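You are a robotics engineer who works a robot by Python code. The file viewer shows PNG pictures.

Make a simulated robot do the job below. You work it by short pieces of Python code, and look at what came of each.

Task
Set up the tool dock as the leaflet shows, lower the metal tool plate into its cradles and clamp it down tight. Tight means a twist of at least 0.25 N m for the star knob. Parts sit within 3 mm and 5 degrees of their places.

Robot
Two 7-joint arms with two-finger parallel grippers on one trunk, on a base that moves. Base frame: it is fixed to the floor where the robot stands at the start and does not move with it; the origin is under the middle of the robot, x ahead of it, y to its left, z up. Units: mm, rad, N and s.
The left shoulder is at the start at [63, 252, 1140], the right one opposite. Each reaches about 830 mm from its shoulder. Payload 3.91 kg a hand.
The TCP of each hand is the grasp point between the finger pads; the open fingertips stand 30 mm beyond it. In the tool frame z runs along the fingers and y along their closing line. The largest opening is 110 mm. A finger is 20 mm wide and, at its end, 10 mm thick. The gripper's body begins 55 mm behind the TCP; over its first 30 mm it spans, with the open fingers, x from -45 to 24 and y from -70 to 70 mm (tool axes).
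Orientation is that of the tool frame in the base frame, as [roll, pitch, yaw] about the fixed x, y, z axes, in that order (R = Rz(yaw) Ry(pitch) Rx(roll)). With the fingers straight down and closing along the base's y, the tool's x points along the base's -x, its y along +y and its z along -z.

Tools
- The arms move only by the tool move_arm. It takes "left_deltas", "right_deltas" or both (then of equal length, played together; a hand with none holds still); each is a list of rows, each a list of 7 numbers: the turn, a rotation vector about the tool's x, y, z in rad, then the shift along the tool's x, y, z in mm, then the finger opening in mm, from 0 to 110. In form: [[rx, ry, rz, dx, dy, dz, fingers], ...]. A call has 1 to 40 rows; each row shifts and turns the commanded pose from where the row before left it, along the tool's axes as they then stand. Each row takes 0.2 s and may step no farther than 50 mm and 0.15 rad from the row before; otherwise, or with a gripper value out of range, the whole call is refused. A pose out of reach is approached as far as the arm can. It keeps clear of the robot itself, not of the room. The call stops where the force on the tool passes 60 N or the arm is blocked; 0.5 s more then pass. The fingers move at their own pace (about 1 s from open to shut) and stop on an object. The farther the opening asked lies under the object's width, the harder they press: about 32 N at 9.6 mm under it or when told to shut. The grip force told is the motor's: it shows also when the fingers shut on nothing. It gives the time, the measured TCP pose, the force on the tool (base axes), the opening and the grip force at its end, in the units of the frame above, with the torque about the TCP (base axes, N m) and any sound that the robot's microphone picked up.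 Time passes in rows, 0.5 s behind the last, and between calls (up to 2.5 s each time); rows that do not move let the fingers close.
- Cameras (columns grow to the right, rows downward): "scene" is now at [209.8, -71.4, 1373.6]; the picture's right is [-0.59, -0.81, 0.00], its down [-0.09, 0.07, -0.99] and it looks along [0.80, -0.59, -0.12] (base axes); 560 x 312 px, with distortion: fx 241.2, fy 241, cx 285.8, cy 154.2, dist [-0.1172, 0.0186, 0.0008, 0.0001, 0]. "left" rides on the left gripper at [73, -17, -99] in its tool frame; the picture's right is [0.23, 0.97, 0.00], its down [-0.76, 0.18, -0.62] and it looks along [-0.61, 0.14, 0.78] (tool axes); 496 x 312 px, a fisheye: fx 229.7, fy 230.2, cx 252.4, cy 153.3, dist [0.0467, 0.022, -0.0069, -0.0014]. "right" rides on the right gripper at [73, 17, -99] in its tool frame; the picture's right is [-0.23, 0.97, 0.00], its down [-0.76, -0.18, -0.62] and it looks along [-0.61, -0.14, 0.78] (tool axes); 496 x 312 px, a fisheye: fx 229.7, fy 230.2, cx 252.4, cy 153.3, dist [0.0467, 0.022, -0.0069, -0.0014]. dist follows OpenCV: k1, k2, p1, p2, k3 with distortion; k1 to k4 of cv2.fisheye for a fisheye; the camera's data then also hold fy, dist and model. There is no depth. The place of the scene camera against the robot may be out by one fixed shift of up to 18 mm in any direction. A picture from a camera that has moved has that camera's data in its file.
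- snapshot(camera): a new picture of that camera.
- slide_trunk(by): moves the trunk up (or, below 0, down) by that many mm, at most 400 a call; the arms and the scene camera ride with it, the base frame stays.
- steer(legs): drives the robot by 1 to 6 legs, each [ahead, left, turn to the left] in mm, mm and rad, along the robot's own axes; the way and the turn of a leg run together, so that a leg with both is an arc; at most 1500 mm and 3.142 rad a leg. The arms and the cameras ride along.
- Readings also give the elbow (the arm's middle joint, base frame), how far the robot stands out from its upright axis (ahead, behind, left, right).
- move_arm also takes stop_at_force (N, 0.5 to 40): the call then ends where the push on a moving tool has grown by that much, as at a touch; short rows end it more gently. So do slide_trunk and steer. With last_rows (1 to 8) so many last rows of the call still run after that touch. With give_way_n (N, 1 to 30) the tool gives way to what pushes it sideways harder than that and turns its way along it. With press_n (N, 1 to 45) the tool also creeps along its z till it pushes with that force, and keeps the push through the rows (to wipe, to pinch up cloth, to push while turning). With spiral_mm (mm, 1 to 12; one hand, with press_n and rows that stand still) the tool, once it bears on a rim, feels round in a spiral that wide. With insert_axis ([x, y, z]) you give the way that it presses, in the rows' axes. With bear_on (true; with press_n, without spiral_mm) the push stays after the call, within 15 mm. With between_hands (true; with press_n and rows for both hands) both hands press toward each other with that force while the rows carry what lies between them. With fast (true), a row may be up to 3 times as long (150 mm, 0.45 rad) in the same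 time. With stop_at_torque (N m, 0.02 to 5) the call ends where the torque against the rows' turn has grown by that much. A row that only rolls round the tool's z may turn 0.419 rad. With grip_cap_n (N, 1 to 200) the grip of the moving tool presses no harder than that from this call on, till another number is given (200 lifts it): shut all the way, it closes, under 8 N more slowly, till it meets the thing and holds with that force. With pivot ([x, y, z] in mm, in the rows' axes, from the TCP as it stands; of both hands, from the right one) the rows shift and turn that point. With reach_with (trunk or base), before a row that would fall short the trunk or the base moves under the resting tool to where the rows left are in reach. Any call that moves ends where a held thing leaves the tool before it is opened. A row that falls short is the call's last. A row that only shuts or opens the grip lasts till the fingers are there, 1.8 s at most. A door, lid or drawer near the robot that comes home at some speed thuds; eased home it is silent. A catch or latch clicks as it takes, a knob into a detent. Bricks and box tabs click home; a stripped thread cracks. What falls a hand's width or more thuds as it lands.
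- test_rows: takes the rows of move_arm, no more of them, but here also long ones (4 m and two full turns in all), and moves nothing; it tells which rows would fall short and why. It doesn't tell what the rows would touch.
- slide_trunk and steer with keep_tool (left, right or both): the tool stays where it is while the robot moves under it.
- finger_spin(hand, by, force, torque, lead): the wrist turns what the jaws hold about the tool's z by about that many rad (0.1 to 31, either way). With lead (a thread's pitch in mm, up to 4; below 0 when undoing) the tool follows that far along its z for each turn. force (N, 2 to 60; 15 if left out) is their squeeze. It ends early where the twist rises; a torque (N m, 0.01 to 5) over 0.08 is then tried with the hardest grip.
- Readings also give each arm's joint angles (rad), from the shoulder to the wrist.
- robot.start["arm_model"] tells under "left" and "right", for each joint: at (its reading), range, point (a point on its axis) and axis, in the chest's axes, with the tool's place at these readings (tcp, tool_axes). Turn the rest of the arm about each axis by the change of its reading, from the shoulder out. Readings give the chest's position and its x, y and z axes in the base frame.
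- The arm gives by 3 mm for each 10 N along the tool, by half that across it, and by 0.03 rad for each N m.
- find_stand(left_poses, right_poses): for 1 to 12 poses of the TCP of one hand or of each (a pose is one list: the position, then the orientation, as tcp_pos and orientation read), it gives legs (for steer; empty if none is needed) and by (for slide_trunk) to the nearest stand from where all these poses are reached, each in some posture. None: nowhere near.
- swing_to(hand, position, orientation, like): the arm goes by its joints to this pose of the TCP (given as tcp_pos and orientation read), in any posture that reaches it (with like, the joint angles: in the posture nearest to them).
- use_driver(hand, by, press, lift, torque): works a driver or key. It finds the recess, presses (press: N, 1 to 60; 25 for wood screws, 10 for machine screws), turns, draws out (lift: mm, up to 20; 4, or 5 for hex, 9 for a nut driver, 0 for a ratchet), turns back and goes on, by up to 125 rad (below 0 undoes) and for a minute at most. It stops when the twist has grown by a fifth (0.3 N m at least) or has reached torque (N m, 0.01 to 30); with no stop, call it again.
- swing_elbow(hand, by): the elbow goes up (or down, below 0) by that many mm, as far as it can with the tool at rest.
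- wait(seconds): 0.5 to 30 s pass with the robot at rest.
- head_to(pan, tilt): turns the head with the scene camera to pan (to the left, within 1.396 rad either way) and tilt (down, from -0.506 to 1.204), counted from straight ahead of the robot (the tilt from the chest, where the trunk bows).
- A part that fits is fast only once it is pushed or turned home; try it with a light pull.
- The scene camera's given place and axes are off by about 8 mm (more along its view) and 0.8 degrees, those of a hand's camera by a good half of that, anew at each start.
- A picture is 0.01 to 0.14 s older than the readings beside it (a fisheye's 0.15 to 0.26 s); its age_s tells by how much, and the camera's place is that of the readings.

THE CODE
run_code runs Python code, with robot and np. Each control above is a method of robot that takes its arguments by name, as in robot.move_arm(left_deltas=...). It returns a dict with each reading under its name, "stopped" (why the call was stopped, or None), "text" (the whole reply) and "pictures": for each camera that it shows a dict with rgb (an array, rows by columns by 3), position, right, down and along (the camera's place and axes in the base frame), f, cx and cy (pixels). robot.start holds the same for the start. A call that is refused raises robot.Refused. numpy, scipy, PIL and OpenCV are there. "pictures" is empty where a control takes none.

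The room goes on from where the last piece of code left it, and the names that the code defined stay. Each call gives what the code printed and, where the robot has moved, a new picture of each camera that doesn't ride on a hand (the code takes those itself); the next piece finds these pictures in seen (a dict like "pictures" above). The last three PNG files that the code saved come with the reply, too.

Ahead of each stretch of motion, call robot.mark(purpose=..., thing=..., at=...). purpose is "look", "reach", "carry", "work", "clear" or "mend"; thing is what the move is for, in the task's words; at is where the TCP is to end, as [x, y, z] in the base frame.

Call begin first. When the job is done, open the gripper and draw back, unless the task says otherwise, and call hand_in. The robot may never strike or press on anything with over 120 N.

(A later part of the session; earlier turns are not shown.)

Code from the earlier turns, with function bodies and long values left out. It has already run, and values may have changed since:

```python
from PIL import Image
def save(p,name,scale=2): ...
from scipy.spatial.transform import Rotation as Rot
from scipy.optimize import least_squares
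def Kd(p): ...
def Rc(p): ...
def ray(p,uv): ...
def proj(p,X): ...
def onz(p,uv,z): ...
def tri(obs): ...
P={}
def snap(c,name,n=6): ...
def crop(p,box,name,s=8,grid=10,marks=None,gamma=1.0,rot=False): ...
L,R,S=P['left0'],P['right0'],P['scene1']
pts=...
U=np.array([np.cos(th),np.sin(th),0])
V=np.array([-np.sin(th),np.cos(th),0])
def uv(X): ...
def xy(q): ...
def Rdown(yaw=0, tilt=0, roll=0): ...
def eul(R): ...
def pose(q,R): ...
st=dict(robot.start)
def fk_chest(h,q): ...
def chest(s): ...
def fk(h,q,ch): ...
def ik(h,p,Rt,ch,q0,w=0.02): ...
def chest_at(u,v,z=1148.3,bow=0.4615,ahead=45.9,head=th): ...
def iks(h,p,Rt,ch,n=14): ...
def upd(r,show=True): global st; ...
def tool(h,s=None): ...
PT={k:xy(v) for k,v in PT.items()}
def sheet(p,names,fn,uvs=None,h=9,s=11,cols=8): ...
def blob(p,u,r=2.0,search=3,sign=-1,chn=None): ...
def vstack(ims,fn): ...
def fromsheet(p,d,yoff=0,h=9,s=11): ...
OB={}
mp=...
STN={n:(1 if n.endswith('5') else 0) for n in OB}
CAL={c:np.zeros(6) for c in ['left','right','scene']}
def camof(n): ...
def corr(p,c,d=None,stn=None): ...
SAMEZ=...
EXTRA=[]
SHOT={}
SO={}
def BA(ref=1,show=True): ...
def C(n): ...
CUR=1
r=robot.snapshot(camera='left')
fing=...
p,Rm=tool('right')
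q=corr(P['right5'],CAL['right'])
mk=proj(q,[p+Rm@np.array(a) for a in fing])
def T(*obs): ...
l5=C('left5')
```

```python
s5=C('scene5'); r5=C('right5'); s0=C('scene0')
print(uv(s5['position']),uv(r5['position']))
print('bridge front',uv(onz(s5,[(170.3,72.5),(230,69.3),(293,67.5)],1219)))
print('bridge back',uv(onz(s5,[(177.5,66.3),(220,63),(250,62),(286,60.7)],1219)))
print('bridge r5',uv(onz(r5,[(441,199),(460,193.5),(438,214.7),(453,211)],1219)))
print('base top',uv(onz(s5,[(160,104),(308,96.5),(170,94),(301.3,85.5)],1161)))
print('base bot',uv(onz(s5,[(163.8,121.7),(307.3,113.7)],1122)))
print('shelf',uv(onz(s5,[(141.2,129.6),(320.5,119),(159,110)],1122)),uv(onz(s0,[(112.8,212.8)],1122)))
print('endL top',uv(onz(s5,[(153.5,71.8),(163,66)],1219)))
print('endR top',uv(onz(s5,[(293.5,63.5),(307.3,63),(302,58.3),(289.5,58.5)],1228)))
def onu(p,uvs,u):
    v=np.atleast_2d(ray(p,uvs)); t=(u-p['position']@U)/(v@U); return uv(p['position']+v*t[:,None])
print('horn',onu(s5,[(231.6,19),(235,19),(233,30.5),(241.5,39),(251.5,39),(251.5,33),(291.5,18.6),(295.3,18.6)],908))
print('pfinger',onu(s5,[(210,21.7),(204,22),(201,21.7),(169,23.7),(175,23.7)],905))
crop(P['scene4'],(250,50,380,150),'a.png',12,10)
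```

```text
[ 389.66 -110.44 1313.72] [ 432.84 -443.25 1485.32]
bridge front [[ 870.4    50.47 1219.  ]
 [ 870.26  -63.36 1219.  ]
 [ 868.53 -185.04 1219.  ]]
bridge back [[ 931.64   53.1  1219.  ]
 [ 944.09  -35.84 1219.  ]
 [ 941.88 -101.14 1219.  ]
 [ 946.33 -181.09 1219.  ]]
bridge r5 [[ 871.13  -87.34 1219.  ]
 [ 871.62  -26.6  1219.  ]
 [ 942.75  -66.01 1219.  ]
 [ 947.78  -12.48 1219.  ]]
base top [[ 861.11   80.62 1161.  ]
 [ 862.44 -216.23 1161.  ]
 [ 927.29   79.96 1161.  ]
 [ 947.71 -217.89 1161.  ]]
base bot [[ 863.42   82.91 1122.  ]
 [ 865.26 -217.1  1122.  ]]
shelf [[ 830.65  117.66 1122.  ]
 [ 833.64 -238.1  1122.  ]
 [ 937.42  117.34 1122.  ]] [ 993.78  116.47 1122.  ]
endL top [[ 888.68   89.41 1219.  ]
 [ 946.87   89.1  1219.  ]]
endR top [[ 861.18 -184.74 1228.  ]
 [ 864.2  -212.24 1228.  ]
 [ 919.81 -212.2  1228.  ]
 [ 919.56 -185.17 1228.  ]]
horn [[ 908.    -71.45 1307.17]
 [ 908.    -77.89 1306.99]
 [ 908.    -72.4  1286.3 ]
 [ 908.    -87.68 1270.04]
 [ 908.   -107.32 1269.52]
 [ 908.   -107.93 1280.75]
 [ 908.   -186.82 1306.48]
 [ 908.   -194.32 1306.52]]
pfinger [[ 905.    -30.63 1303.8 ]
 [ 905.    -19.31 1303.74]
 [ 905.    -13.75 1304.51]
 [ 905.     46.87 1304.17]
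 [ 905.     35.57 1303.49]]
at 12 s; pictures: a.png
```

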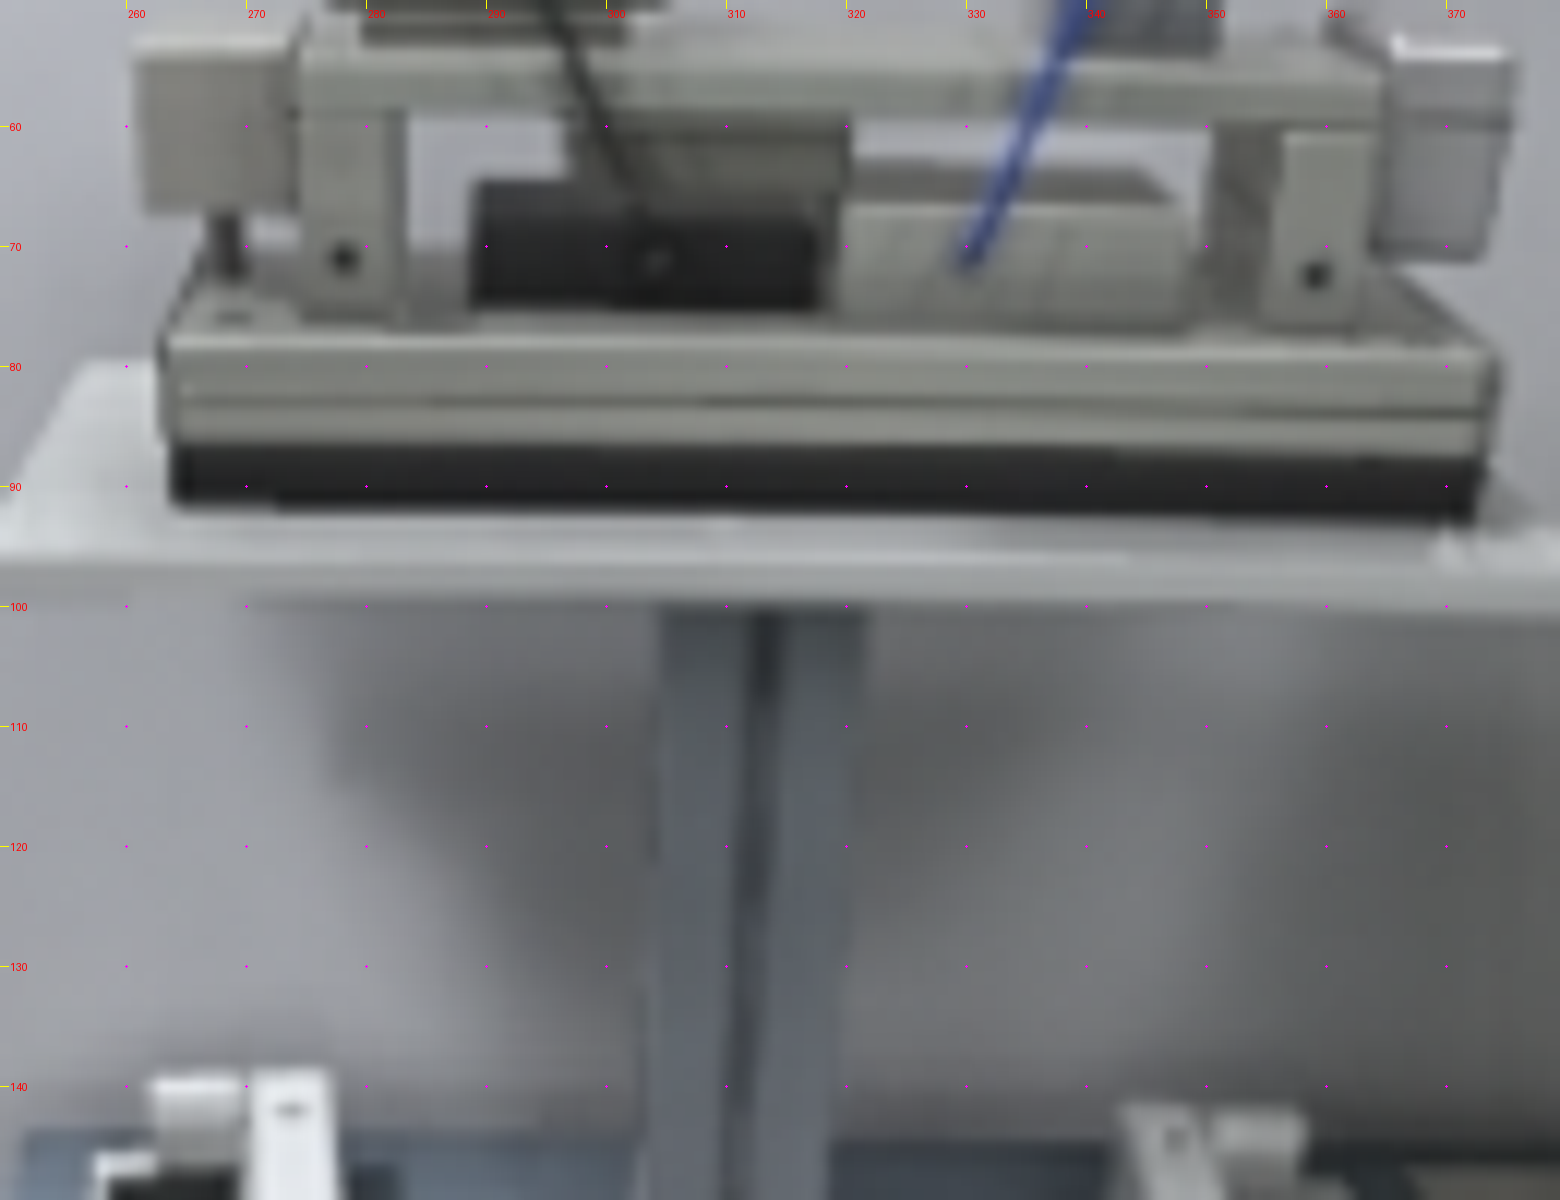

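```python
p,Rm=tool('left'); cam=C('left5')['position']
mk=[cam]+[p+Rm@np.array(a) for a in [(0,0,0),(10,55,30),(-10,55,30),(10,55,24),(-10,55,24),(0,0,-55),(0,0,-135),(0,0,-190),(-45,0,-85),(24,55,-55),(-24,55,-55)]]
crop(s5,(0,100,200,240),'a.png',8,10,marks=proj(s5,mk),gamma=0.6)
print(uv(cam),uv(p))
def onv(p,uvs,v0):
    v=np.atleast_2d(ray(p,uvs)); t=(v0-p['position']@V)/(v@V); return uv(p['position']+v*t[:,None])
for dv in [-20,0,20]:
    print(onv(s5,[(86,112.5),(95,125),(68,118)],uv(cam)[1]+dv)-uv(p))
```

```text
[ 685.52  117.28 1185.8 ] [ 693.21  102.89 1059.  ]
[[-21.63  -5.62 159.91]
 [-14.32  -5.62 139.95]
 [-53.04  -5.62 166.01]]
[[  5.51  14.38 150.78]
 [ 13.53  14.38 128.9 ]
 [-28.92  14.38 157.47]]
[[ 32.66  34.38 141.65]
 [ 41.38  34.38 117.85]
 [ -4.8   34.38 148.93]]
at 12 s; pictures: a.png
```

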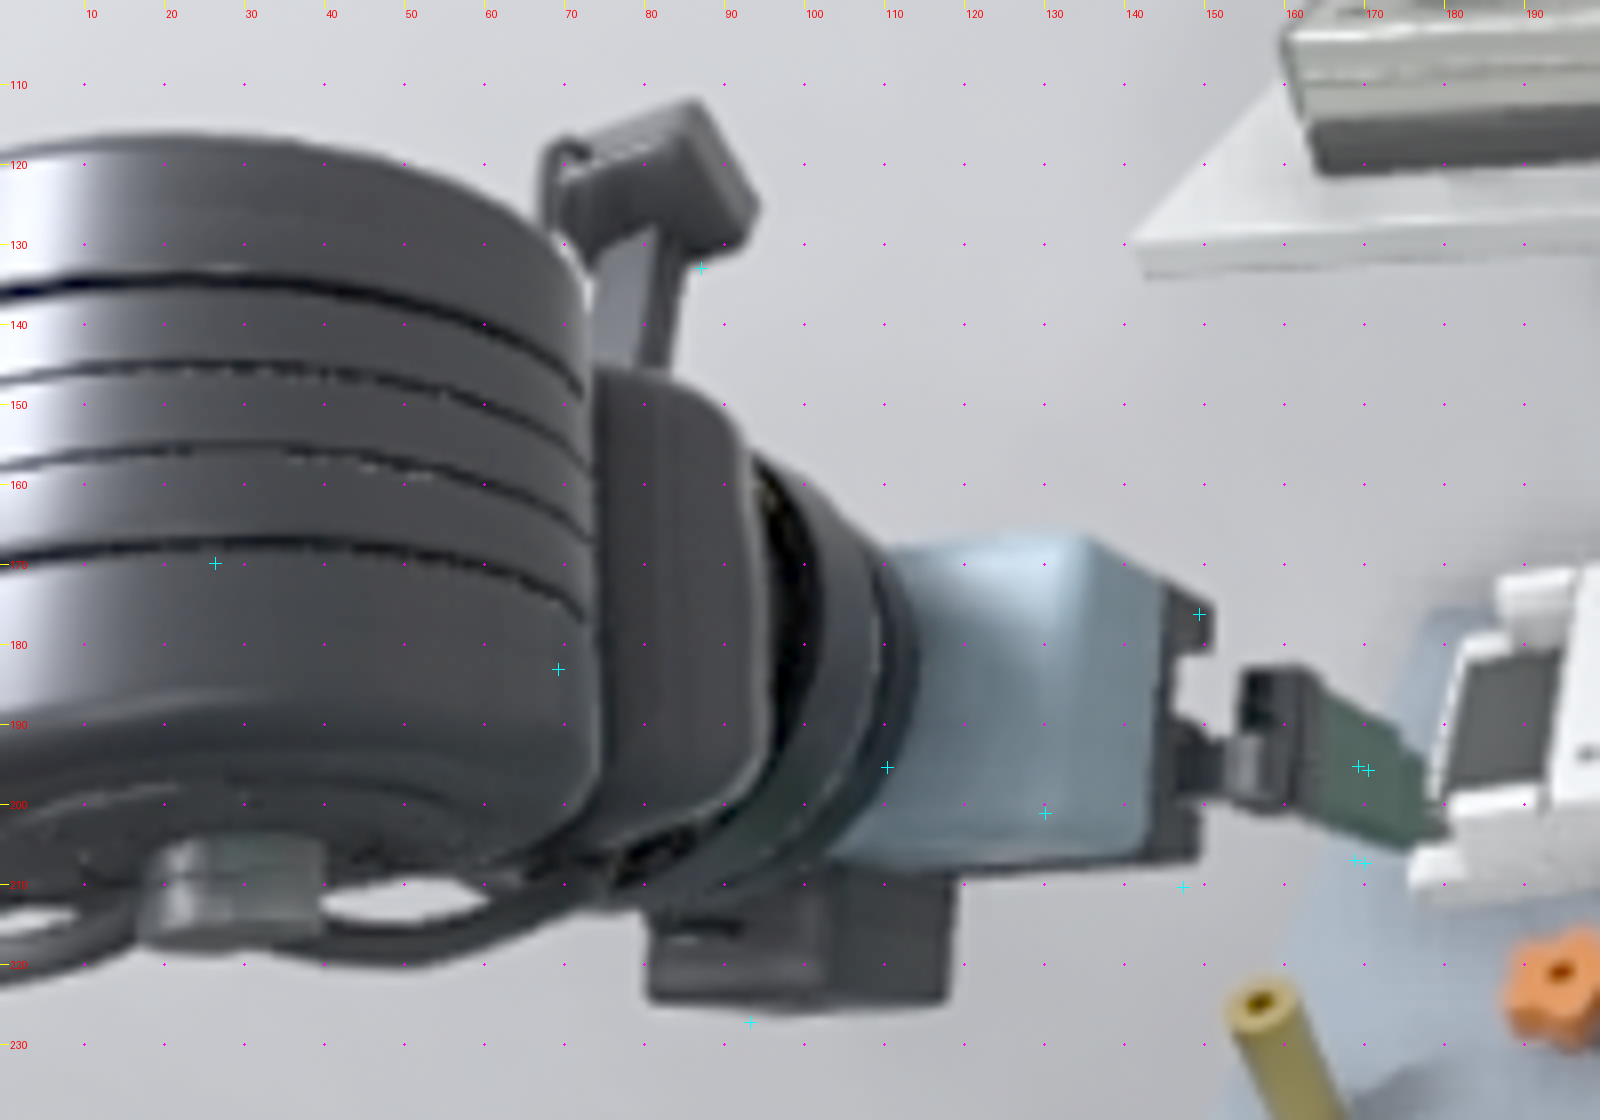

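```python
from scipy.spatial.transform import Slerp
from scipy.ndimage import uniform_filter1d
MOUNT={'left':np.array([72.7,-16.8,-99.2]),'right':np.array([73.0,17.0,-99.8])}
def _mr(h):
    a=np.array([[0.2275,0.9738,0],[-0.7613,0.1778,-0.6235],[-0.6072,0.1418,0.7818]])
    if h=='right': a=a*np.array([[-1,1,1],[1,-1,1],[1,-1,1]])
    u_,_,v_=np.linalg.svd(a.T); return u_@v_
MR={h:_mr(h) for h in MOUNT}
def toolcam(h,p):
    Rm=Rc(p)@MR[h].T; u_,_,v_=np.linalg.svd(Rm); Rm=u_@v_
    return p['position']-Rm@MOUNT[h],Rm
def now(h):
    a,A=tool(h); b,B=toolcam(h,robot.snapshot(camera=h)['pictures'][h])
    return (a+b)/2,Rot.from_matrix([A,B]).mean().as_matrix()
GAP={'left':110.,'right':110.}
def path(h,wps,v=35,w=0.11,blend=15,start=None,n=None,ease=1.0):
    p0,R0=start or now(h); W=[(p0,R0,GAP[h])]
    for a in wps:
        W.append((xy(a[0]) if a[0] is not None else W[-1][0], a[1] if len(a)>1 and a[1] is not None else W[-1][1], a[2] if len(a)>2 and a[2] is not None else W[-1][2]))
    s=[0]
    for a,b in zip(W,W[1:]):
        s.append(s[-1]+max(np.linalg.norm(b[0]-a[0])/v,Rot.from_matrix(b[1]@a[1].T).magnitude()/w,1e-3))
    s=np.array(s); Ls=s[-1]; N=n or max(1,int(np.ceil(Ls+min(Ls,ease*1.5))))
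    if N>2:
        vel=np.minimum(1,np.minimum((np.arange(N)+.8)/(1+ease),(N-np.arange(N)-.3)/(1+1.5*ease))); t=np.cumsum(vel)/vel.sum()*Ls
    else: t=np.arange(1,N+1)/N*Ls
    t[-1]=Ls; t=np.minimum(t,Ls)
    Pp=np.array([a[0] for a in W]); sl=Slerp(s,Rot.from_matrix([a[1] for a in W])); out=[]
    for x in t:
        hw=min(blend/v,x,Ls-x); xs=np.linspace(x-hw,x+hw,9)
        out.append((np.array([np.interp(xs,s,Pp[:,i]).mean() for i in range(3)]),sl(x).as_matrix(),float(np.interp(x,s,[a[2] for a in W]))))
    return (p0,R0),out
def torows(start,poses):
    p,Rm=start; rows=[]
    for q,Q,g in poses:
        rows.append([float(a) for a in np.r_[Rot.from_matrix(Rm.T@Q).as_rotvec(),Rm.T@(q-p),g]]); p,Rm=q,Q
    return rows
def plan(h,wps,**k): return torows(*path(h,wps,**k))
def run(h,rows,show=True,**k):
    r=robot.move_arm(**{h+'_deltas':rows},**k); GAP[h]=rows[-1][6]; return upd(r,show)
def test(h,rows):
    r=robot.test_rows(**{h+'_deltas':rows}); print(len(rows),'rows:',r['text'])
def mark(pu,thing,q): robot.mark(purpose=pu,thing=thing,at=[float(a) for a in xy(q)])
for h in ['left','right']:
    a,A=tool(h); b,B=toolcam(h,P[h+'5']); print(a-b,np.degrees(Rot.from_matrix(A@B.T).as_rotvec()))
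TL=0.91
yL=np.radians(5.2)
RL=Rdown(yL,TL,np.pi)
rows=plan('left',[([760,66,965],RL,80),([850,56,940],RL,60),([918,60,940],RL,60),([918,60,912],RL,60),([918,60,941],RL,60),([770,45,941],RL,60),([700,0,1000],RL,60),([616,-253,1000],Rdown(0,TL,np.pi),60),([616,-253,918],None,60)],v=45)
test('left',rows)
ch=chest(st); q=np.array(st['left_joint angles'])
for tp in [[760,66,965],[918,60,912],[770,45,941],[700,0,1000],[616,-253,1000],[616,-253,918]]:
    q,e,er=ik('left',xy(tp),Rdown(0,TL,np.pi),ch,q); print(tp,q,round(e,1),round(er,3),uv(fk('left',q,ch)[2][3]).round())
```

```text
[0.84 2.07 0.13] [ 0.15 -0.08  0.07]
[0.22 0.17 0.06] [-0.1  -0.    0.07]
23 rows: every row is in reach
[760, 66, 965] [ 1.99  0.7  -1.7   2.02 -2.59  1.3   1.52] 0.0 0.0 [ 507.  354. 1123.]
[918, 60, 912] [ 1.91  0.41 -1.7   1.26 -2.51  0.88  1.27] 0.0 0.0 [ 548.  267. 1094.]
[770, 45, 941] [ 1.94  0.62 -1.7   1.95 -2.64  1.29  1.54] 0.0 0.0 [ 519.  333. 1106.]
[700, 0, 1000] [ 2.03  0.54 -1.63  2.16 -2.52  1.58  1.64] 0.0 0.0 [ 534.  308. 1134.]
[616, -253, 1000] [ 2.   -0.27 -1.61  1.67 -2.48  1.84  1.82] 0.0 0.0 [ 548.   45. 1124.]
[616, -253, 918] [ 1.87 -0.28 -1.76  1.62 -2.59  1.76  1.9 ] 0.0 0.0 [ 542.   42. 1082.]
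at 12 s; pictures: scene
```

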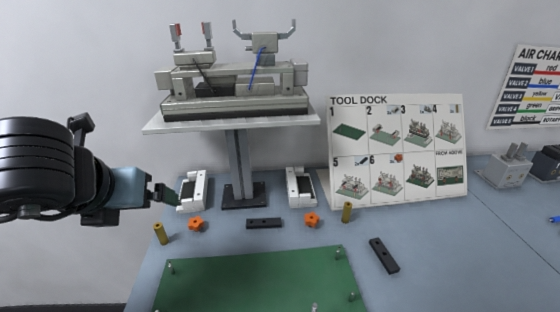

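```python
mark('reach','left cradle',[918,60,912])
r=run('left',plan('left',[([745,70,965],RL,75),([800,52,940],RL,60)],v=40))
LOG={}
def shot(c,name,n=6):
    p=snap(c,name,n); STN[name]=CUR; LOG[name]=dict(st); return p
shot('left','left6'); shot('scene','scene6')
save(P['left6'],'a.png',3); crop(P['scene6'],(0,100,280,280),'b.png',6,10)
sheet(C('left6'),PT,'c.png')
a,A=tool('left'); b,B=toolcam('left',P['left6']); print(uv(a),uv(b),np.degrees(Rot.from_matrix(A@RL.T).as_rotvec()),np.degrees(Rot.from_matrix(B@RL.T).as_rotvec()))
```

```text
t 13.7 stopped: None
  >> left joints allow a turn about the tool's z of: [5.236, -1.745]
  left uvz [799.4  52.4 939.9] F [-0.1 -0.3 -0.1] T [ 0.03  0.01 -0.01] gap 59.7 grip 0.1 q [ 1.97  0.57 -1.73  1.82 -2.6   1.29  1.57]
  right uvz [ 506.3 -460.4 1390.9] F [-0.3  0.2 -0.4] T [-0.02  0.03  0.  ] gap 109.9 grip 0.0 q [ 0.54  2.56  0.41  1.39 -0.55  2.02 -2.88]
[799.43  52.44 939.9 ] [800.52  52.29 940.95] [-0.09  0.06 -0.08] [-0.01  0.13 -0.12]
at 14 s; pictures: scene, a.png, b.png, c.png
```

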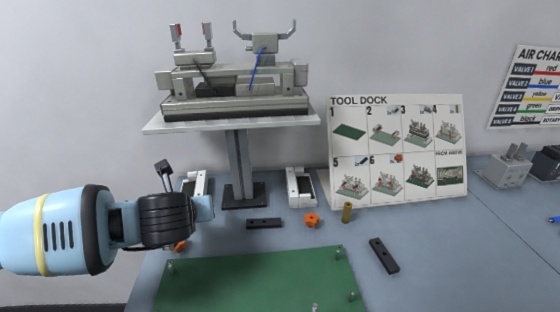

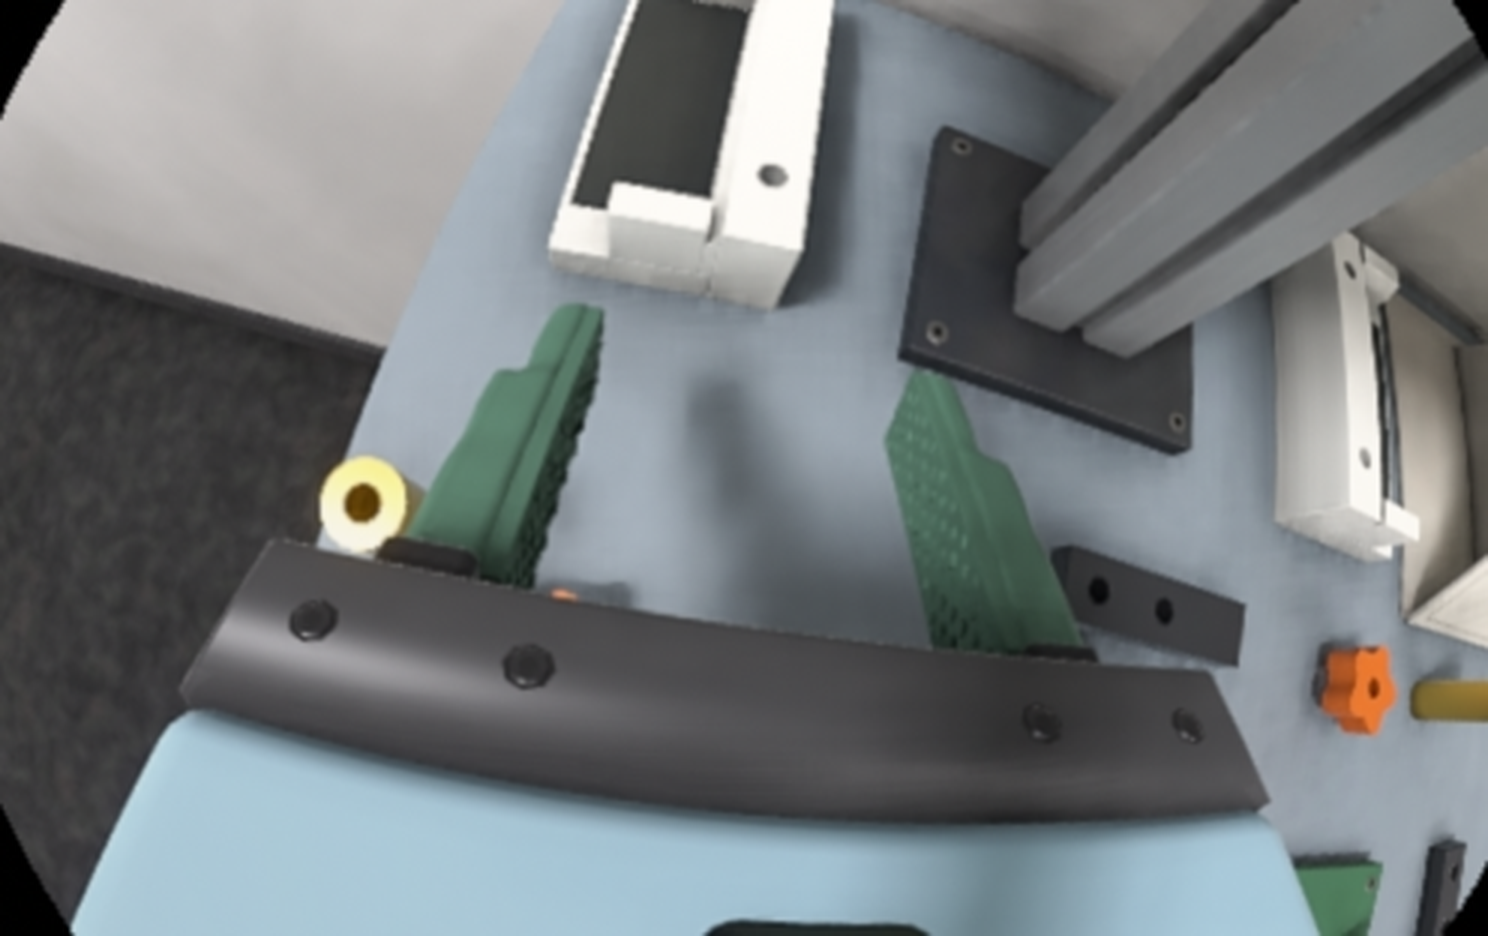

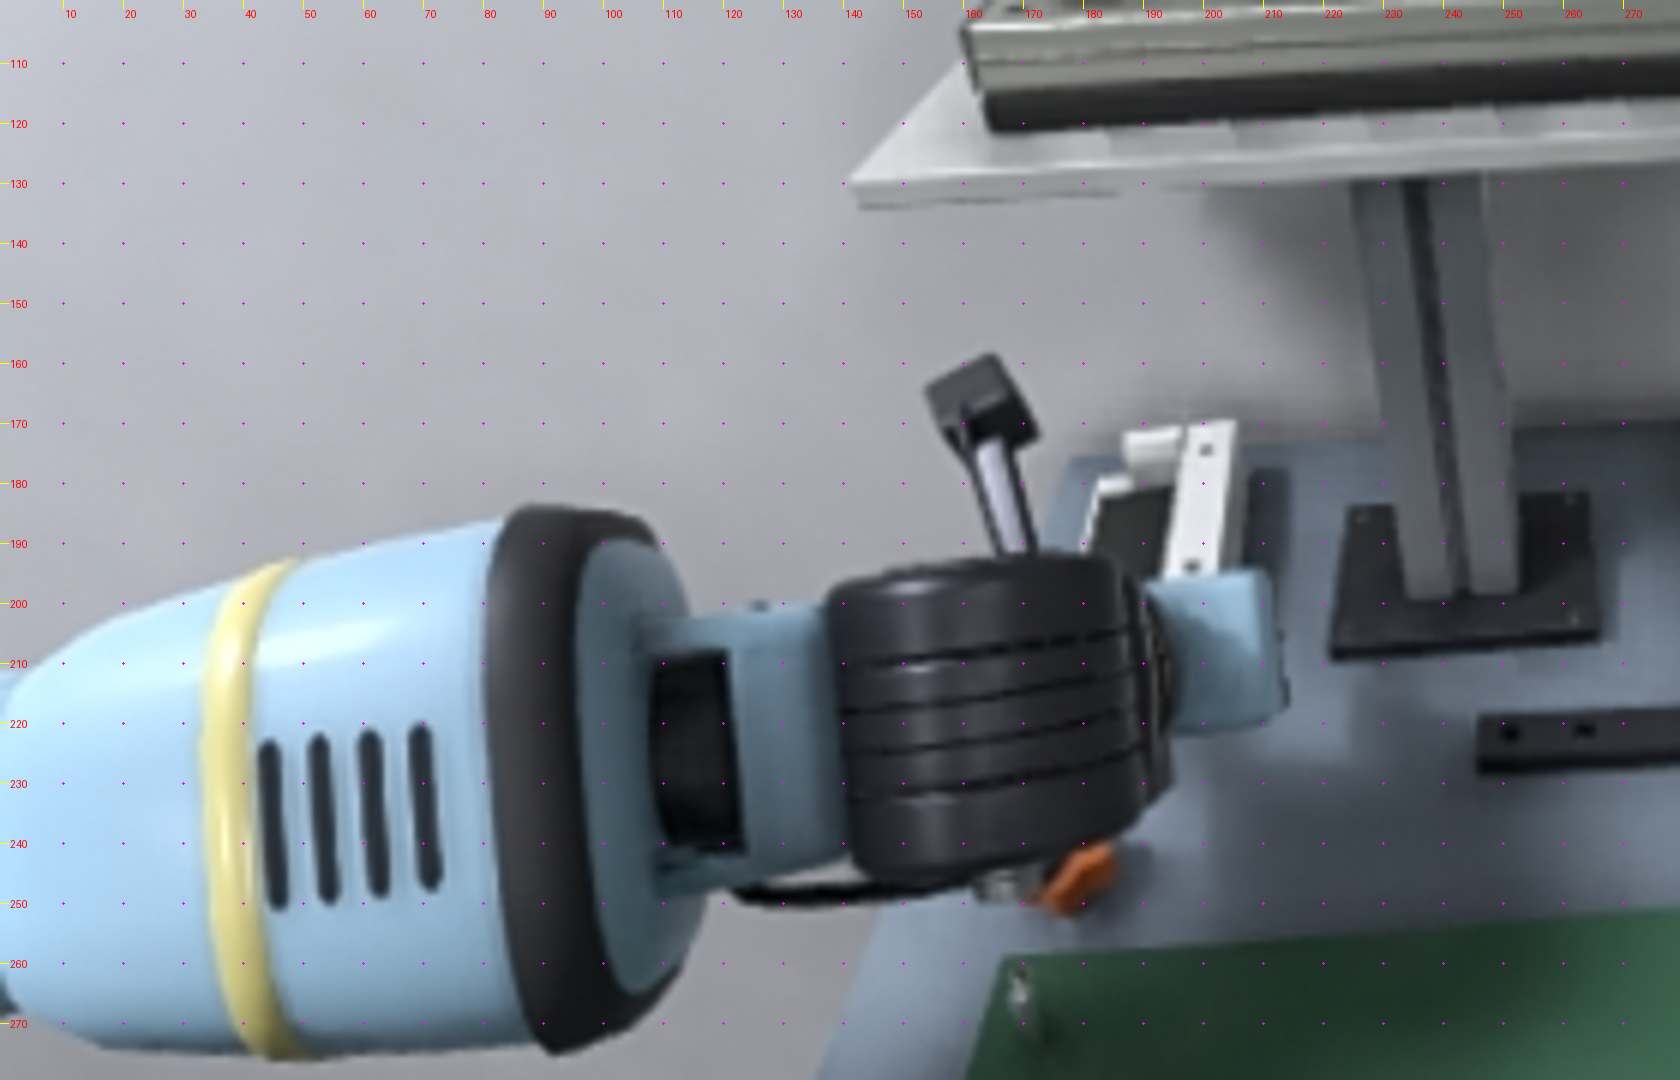

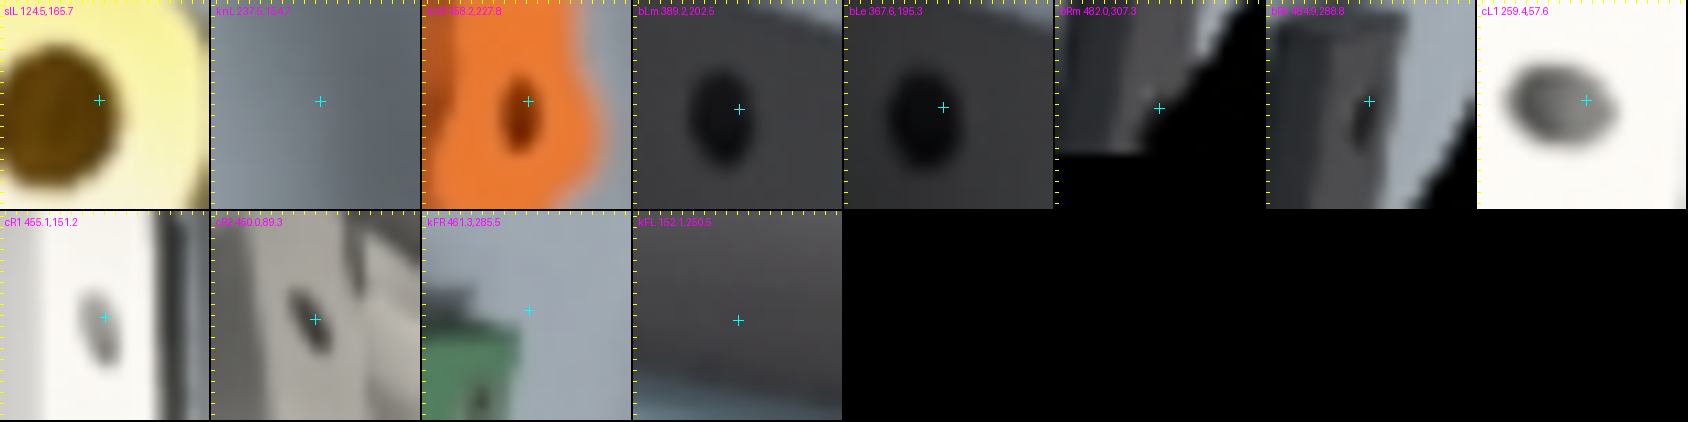

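```python
def add(name,d,yoff=0):
    OB.setdefault(name,{}).update(fromsheet(C(name),d,yoff))
add('left6',dict(slL=(53,117),knR=(520,115),bLm=(722,119),bLe=(925,118),bRe=(1362,124),cL1=(1561,105),cR1=(100,329),cR2=(310,322),kFR=(521,329)))
crop(P['left6'],(175,0,325,165),'a.png',8,10)
a=crop(P['left5'],(140,85,180,135),'t1.png',14,10); crop(P['left5'],(315,120,355,170),'t2.png',14,10)
crop(P['right5'],(145,125,185,175),'t3.png',14,10); crop(P['right5'],(325,90,365,140),'t4.png',14,10)
def hstack(ims,fn):
    out=Image.new('RGB',(sum(i.width+8 for i in ims),max(i.height for i in ims)),(255,255,255)); x=0
    for i in ims: out.paste(i,(x,0)); x+=i.width+8
    out.save(fn)
ims=[Image.open(f't{i}.png').copy() for i in (1,2,3,4)]
hstack(ims[:2],'b.png'); hstack(ims[2:],'c.png')
crop(P['left6'],(175,0,325,165),'a.png',8,10)
```

```text
at 14 s; pictures: b.png, c.png, a.png
```

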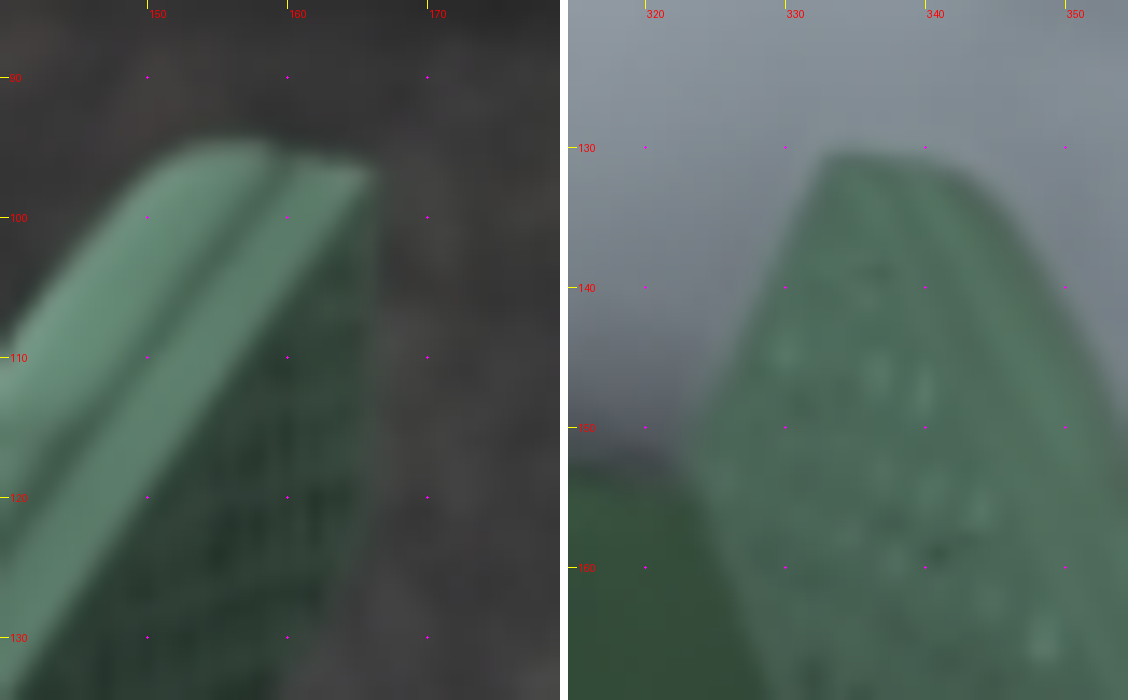

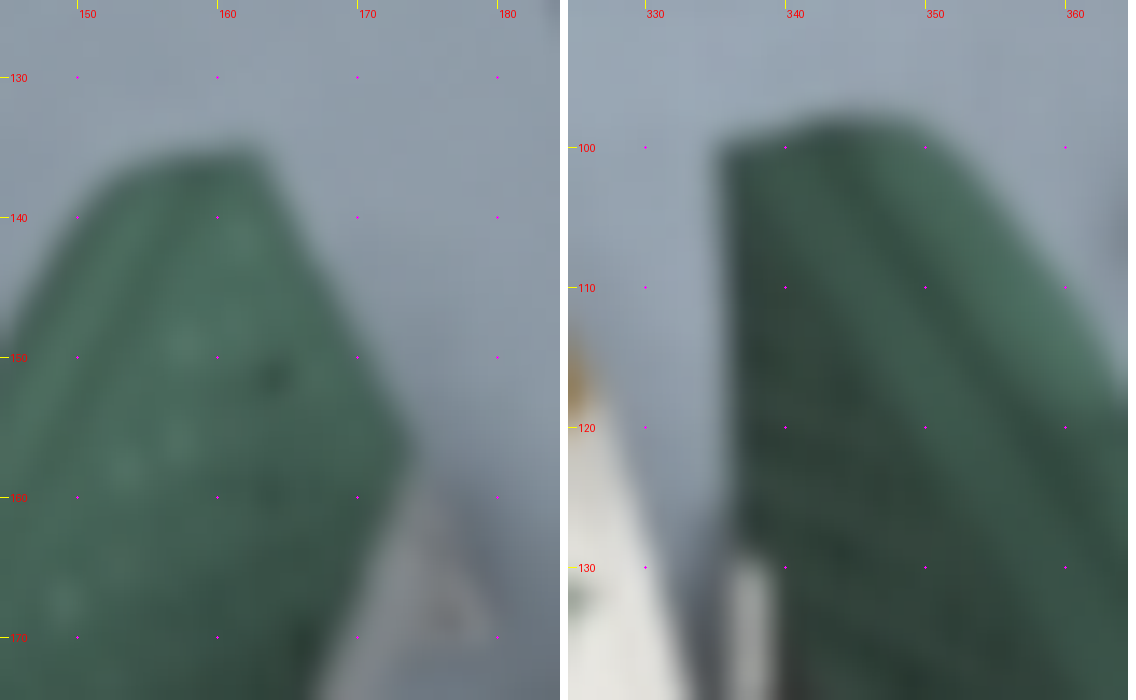

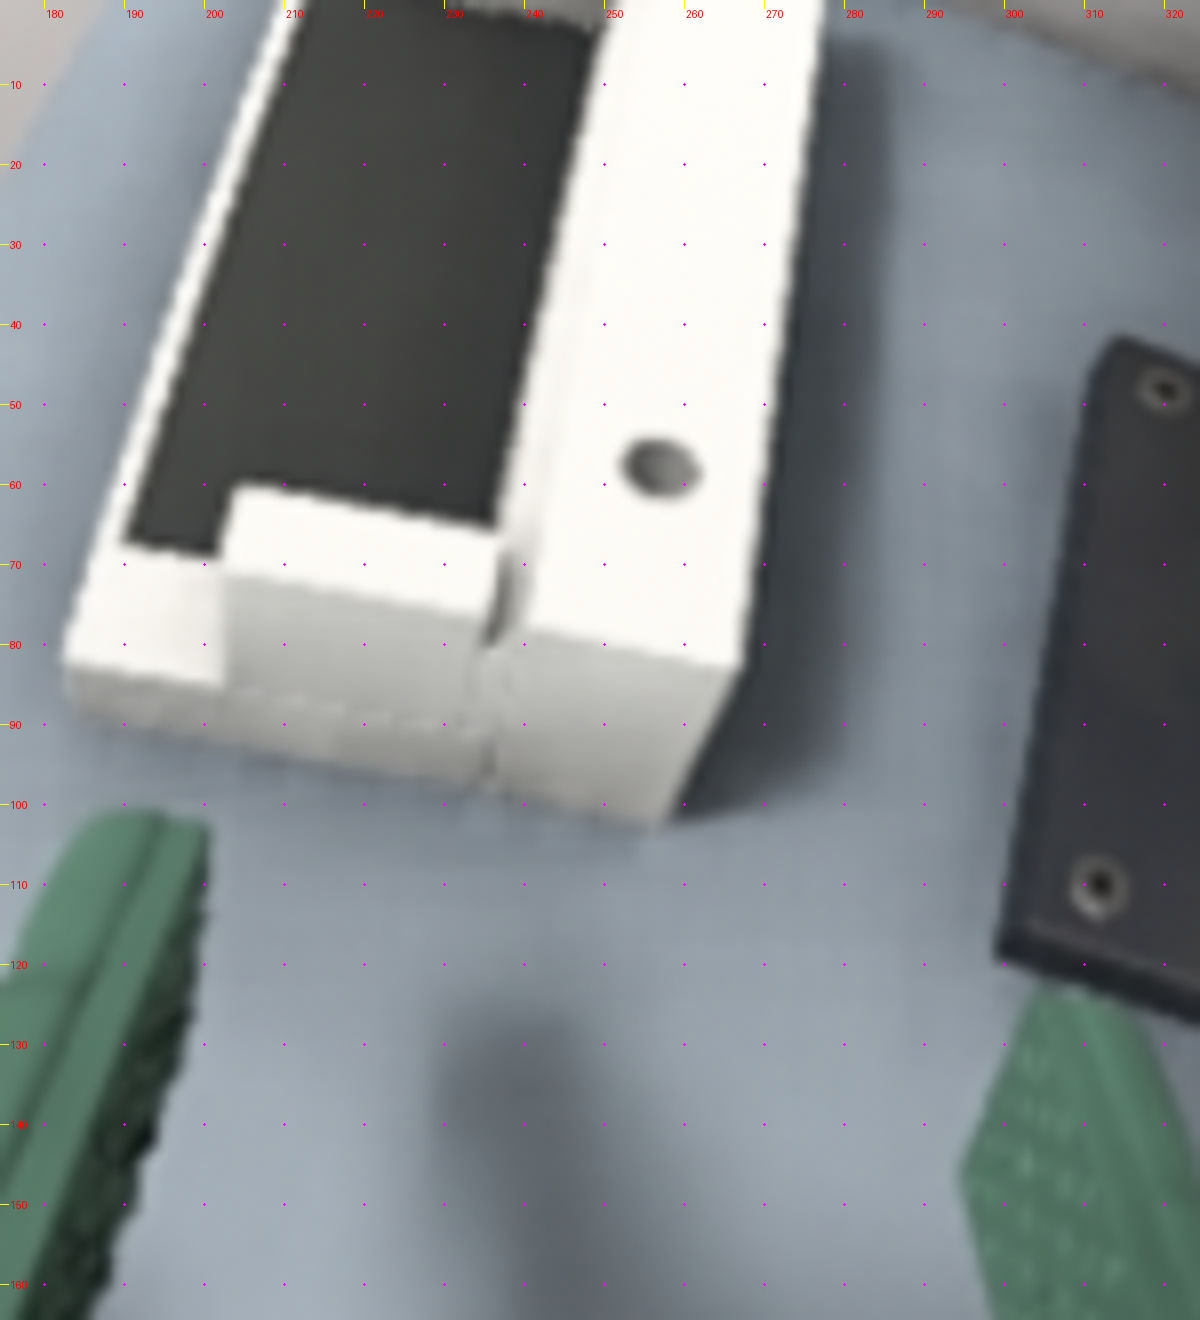

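```python
FO={'left':[((1,-54.85),(166.5,96.5)),((-1,-54.85),(166,122.5)),((1,54.85),(332.7,130)),((-1,54.85),(323,151.8)),((1,-29.85),(200.6,102)),((-1,29.85),(294.2,146)),((1,29.85),(304.5,122.3))],
'right':[((1,-54.95),(163,135)),((-1,-54.95),(174.3,156.3)),((1,54.95),(335,99.5)),((-1,54.95),(336.3,126))]}
def camtool(h,c=None):
    p=dict(P[h+'5']); p.update(position=MOUNT[h],right=MR[h][:,0],down=MR[h][:,1],along=MR[h][:,2])
    return corr(p,CAL[h] if c is None else c)
def fres(h,c,w,zt,dg=0,dx=0):
    return (proj(camtool(h,c),[(s*w+dx,y+np.sign(y)*dg,zt) for (s,y),_ in FO[h]])-np.array([u for _,u in FO[h]])).ravel()
for h in FO:
    s=least_squares(lambda x:fres(h,np.r_[x[:3],CAL[h][3:]],x[3],30),[0,0,0,10.]); print(h,s.x,np.abs(s.fun).max(),'tool shift',MR[h]@(s.x[:3]-CAL[h][:3]))
PT['_f']=np.array([9.5,28,0.]); 
src_names=True
def BA(ref=1,show=True,only=None):
    names=[n for n in PT if sum(n in o for o in OB.values())>0 or n=='_f']; shots=list(OB); stns=sorted(set(STN[s] for s in shots)-{ref})
    x0=np.concatenate([CAL[c] for c in CAL]+[SHOT.get(s,np.zeros(6)) for s in shots]+[SO.get(s,np.zeros(3)) for s in stns]+[PT[n] for n in names])
    def unpack(x):
        cal={c:x[6*i:6*i+6] for i,c in enumerate(CAL)}; k=18
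        sh={s:x[k+6*i:k+6*i+6] for i,s in enumerate(shots)}; k+=6*len(shots)
        so={s:x[k+3*i:k+3*i+3] for i,s in enumerate(stns)}; k+=3*len(stns); so[ref]=np.zeros(3)
        pt={n:x[k+3*i:k+3*i+3] for i,n in enumerate(names)}
        return cal,sh,so,pt
    cache={}
    def f(x,det=False):
        cal,sh,so,pt=unpack(x); res=[]; D={}
        for s in shots:
            key=(s,cal[camof(s)].tobytes(),sh[s].tobytes(),so[STN[s]].tobytes())
            if key not in cache: cache[key]=corr(P[s],cal[camof(s)],sh[s],so[STN[s]])
            q=cache[key]; ns=list(OB[s])
            e=np.atleast_2d(proj(q,[pt[n] for n in ns]))-np.array([OB[s][n] for n in ns]); D[s]=(ns,e)
            e=(e/0.3).ravel(); res.append(np.sign(e)*np.sqrt(2*4*(np.sqrt(1+e*e/4)-1)))
            res.append(sh[s]/np.array([.8]*3+[.0015]*3))
        for c in cal: res.append(cal[c]/(np.array([10]*3+[.009]*3) if c=='scene' else np.array([3]*3+[.006]*3)))
        for s in stns: res.append(so[s]/np.array([3,3,.005]))
        for g in SAMEZ:
            z=np.array([pt[n][2] for n in g if n in pt]); 
            if len(z): res.append((z-z.mean())/0.2)
        w,zt,dg=pt['_f']; res.append([(w-10)/1,(zt-30)/3,dg/0.4])
        for h in FO: res.append(fres(h,cal[h],w,zt,dg)/0.7)
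        for fn in EXTRA: res.append(np.atleast_1d(fn(cal,pt)))
        return D if det else np.concatenate(res)
    sc=np.concatenate([[1,1,1,.002,.002,.002]]*(3+len(shots))+[[1,1,.002]]*len(stns)+[[1,1,1]]*len(names))
    s=least_squares(f,x0,x_scale=sc,max_nfev=8)
    cal,sh,so,pt=unpack(s.x); CAL.update(cal); SHOT.update(sh); SO.update(so); PT.update(pt)
    cov=np.linalg.inv(s.jac.T@s.jac); sd=unpack(np.sqrt(np.diag(cov)))
    if show:
        for c in cal: print(c,cal[c][:3],np.degrees(cal[c][3:]),'sd',sd[0][c][:3],np.degrees(sd[0][c][3:]))
        print({k:(v[:2],round(np.degrees(v[2]),2)) for k,v in so.items()},'finger',pt['_f'])
        for k,(ns,e) in list(f(s.x,True).items())[-6:]: print(k,'rms %.2f'%np.sqrt((e**2).mean()),sh[k][:3],np.degrees(sh[k][3:]),[(n,x.round(1)) for n,x in zip(ns,e) if np.abs(x).max()>0.8])
        for n in names:
            if n!='_f' and (only is None or n in only): print(n,uv(pt[n]).round(1),sd[3][n].round(1))
for a,b in [('cL1','cL2'),('cR1','cR2'),('pRn','pRf'),('pLn','pLf')]:
    EXTRA.append(lambda cal,pt,a=a,b=b:(np.linalg.norm(pt[a]-pt[b])-np.linalg.norm(pt['pRn']-pt['pRf'])/2-np.linalg.norm(pt['pLn']-pt['pLf'])/2)/0.15)
BA()
print('corner top',T(('left5',(295.7,37.5)),('left6',(267.2,82.9))))
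print('corner bot',T(('left5',(287.7,48.8)),('left6',(257.3,102.5))))
print('lip top',T(('left5',(242.3,37.5)),('left6',(182.2,82))))
print('pad corner',T(('left5',(246.3,28)),('left6',(189.7,67.5))))
print('side wall',T(('left5',(257.7,24.3)),('left6',(203.8,59.7))),T(('left5',(257,30.5)),('left6',(202.2,70.8))))
l6=C('left6'); zc=PT['cL1'][2]
print('wall top in',uv(onz(l6,[(240.5,78),(267.2,82.9),(277.2,2)],zc)))
print('wall foot in',uv(onz(l6,[(237,63),(249,4)],zc-21)))
```

```text
left [ 0.7  -3.74  4.71  9.34] 4.922984572384621 tool shift [-2.98 -0.71  8.03]
right [ 2.17 -8.06  7.02  9.31] 0.32985511279582624 tool shift [1.25 1.18 5.66]
left [ 0.91 -1.3  -2.89] [ 0.37 -0.02  0.27] sd [0.27 0.75 1.17] [0.08 0.07 0.09]
right [ 2.6  -6.21  1.02] [-0.26  0.14 -0.01] sd [0.39 0.85 1.15] [0.11 0.1  0.1 ]
scene [ 3.8  10.47 -6.68] [ 0.51 -0.76 -0.51] sd [1.05 1.13 1.17] [0.09 0.1  0.08]
{0: (array([ 0.78, -0.14]), np.float64(-0.08)), 1: (array([0., 0.]), np.float64(0.0))} finger [ 9.66 27.28  1.73]
scene2 rms 0.16 [ 0.29  0.39 -1.24] [ 0.02  0.02 -0.  ] []
scene4 rms 0.19 [-0.43  0.46  0.26] [0.06 0.03 0.05] []
left0 rms 0.21 [-0.13  0.64  0.44] [0.06 0.   0.05] []
right0 rms 0.24 [ 1.03 -0.19 -0.4 ] [ 0.01 -0.04 -0.04] []
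scene1 rms 0.19 [-0.86 -0.23  1.01] [-0.07 -0.02 -0.01] []
left6 rms 0.12 [ 0.54 -1.55 -0.34] [-0.04 -0.01  0.05] []
slL [774.8 127.2 918. ] [1.  0.6 1.5]
slR [ 791.9 -310.   917.9] [1.1 0.9 1.5]
knL [808.9  56.2 888. ] [1.  0.6 1.5]
knR [ 790.2 -221.4  888.1] [1.  0.8 1.5]
bLm [ 804.4 -107.4  874.3] [1.  0.7 1.5]
bLe [806.3 -77.4 874.4] [1.  0.7 1.5]
bRm [ 675.1 -358.4  874.3] [1.  0.9 1.5]
bRe [ 704.9 -354.9  874.4] [1.  0.9 1.5]
cL1 [893.3  59.6 901.7] [1.2 0.7 1.5]
cL2 [983.   67.9 901.7] [1.3 0.9 1.5]
cR1 [ 876.9 -189.7  901.8] [1.1 0.9 1.5]
cR2 [ 966.9 -193.9  901.7] [1.2 0.9 1.5]
pRn [ 589.8 -251.1  899. ] [0.9 0.8 1.5]
pRf [ 679.9 -252.   899. ] [0.9 0.8 1.5]
pLn [593.2  82.4 899. ] [0.9 0.7 1.5]
pLf [683.3  81.7 898.9] [0.9 0.6 1.5]
poR [ 523.3 -171.5  947.7] [0.9 0.8 1.4]
poL [525.5   4.4 947.7] [0.9 0.7 1.4]
stR [ 554.1 -172.2  956.2] [0.8 0.7 1.4]
stL [556.    3.6 956.1] [0.9 0.7 1.4]
kNR [ 500.3 -273.4  873.3] [0.9 0.9 1.5]
kNL [504.1 105.4 873.3] [1.  0.8 1.5]
kFR [ 714.5 -275.5  873.2] [1.  0.8 1.5]
kFL [717.9 103.9 873.3] [1.  0.6 1.5]
corner top (array([870. ,  46.3, 904. ]), [array([ 0. , -0.1]), array([-0.1,  0.2])])
corner bot (array([869.9,  46.9, 866.6]), [array([-0. , -0.1]), array([0. , 0.1])])
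lip top (array([865.5, 119.2, 874.9]), [array([ 0. , -0.2]), array([-0. ,  0.3])])
pad corner (array([879.9, 116.6, 879.7]), [array([-0. ,  0.1]), array([ 0. , -0.1])])
side wall (array([878.3, 102.3, 899.3]), [array([ 0. , -0.1]), array([-0.1,  0.2])]) (array([870.6, 101.1, 894.4]), [array([-0.,  0.]), array([ 0. , -0.1])])
wall top in [[868.92  68.13 901.74]
 [871.7   46.08 901.74]
 [974.78  55.73 901.74]]
wall foot in [[897.39  75.9  880.74]
 [983.17  84.65 880.74]]
at 14 s; pictures: none, as the robot has not moved
```

```python
h='left'
s=least_squares(lambda x:fres(h,np.r_[x[:3],CAL[h][3:]],x[3],30),[0,0,0,10.],loss='soft_l1',f_scale=0.5); print(s.x,s.fun.reshape(-1,2))
for h in FO:
    print(h,fres(h,CAL[h],*PT['_f']).reshape(-1,2).round(1).tolist())
    for zt in [22,24,26,30]:
        s=least_squares(lambda x:fres(h,CAL[h],x[0],zt,x[1],x[2]),[10.,0,0],loss='soft_l1',f_scale=0.5); print(zt,s.x,s.fun.round(1))
```

```text
[ 0.78 -3.52  2.44  9.51] [[-0.06 -0.18]
 [-0.18  0.09]
 [ 1.58  0.  ]
 [ 0.32  0.2 ]
 [ 5.54  1.13]
 [-3.64 -0.47]
 [-4.6  -0.26]]
left [[-1.0, -0.4], [-1.1, -0.3], [2.1, 0.1], [0.8, 0.1], [3.7, 0.7], [-2.3, -0.4], [-3.3, -0.0]]
22 [ 9.38 -0.31  3.13] [-0.4 -0.5 -0.5 -0.   3.4  0.2  2.   0.5  6.   1.  -2.5 -0.3 -3.3 -0.2]
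24 [9.52 0.34 1.9 ] [-0.4 -0.4 -0.5 -0.   2.7  0.1  1.4  0.4  5.3  0.9 -2.6 -0.3 -3.5 -0.2]
26 [9.66 1.03 0.68] [-0.5 -0.3 -0.6  0.   2.1  0.   0.8  0.3  4.6  0.9 -2.7 -0.3 -3.6 -0.1]
30 [ 9.95  2.79 -1.72] [-1.3 -0.4 -1.4 -0.1  1.4 -0.   0.2  0.2  2.5  0.6 -2.4 -0.2 -3.2  0. ]
right [[-0.5, -0.2], [-0.1, 0.2], [0.6, -0.1], [-0.0, -0.2]]
22 [ 9.2  -0.55  3.31] [-1.9  0.2 -1.5  0.4 -0.6  0.1 -1.1 -0. ]
24 [9.35 0.17 2.01] [-1.1  0.1 -0.8  0.3 -0.4  0.2 -0.9 -0. ]
26 [9.48 0.97 0.73] [-0.5 -0.  -0.2  0.2 -0.1  0.2 -0.6 -0.1]
30 [ 9.8   2.71 -1.77] [ 0.5 -0.2  0.8  0.   0.8  0.   0.2 -0.2]
at 14 s; pictures: none, as the robot has not moved
```

```python
r=robot.snapshot(camera='left'); print(r['text'],r['pictures']['left']['age_s'])
shot('left','left6b')
print(P['left6b']['position']-P['left6']['position'])
crop(P['left6b'],(175,0,325,165),'a.png',8,10)
```

```text
taken 0.247
[0. 0. 0.]
at 14 s; pictures: a.png
```

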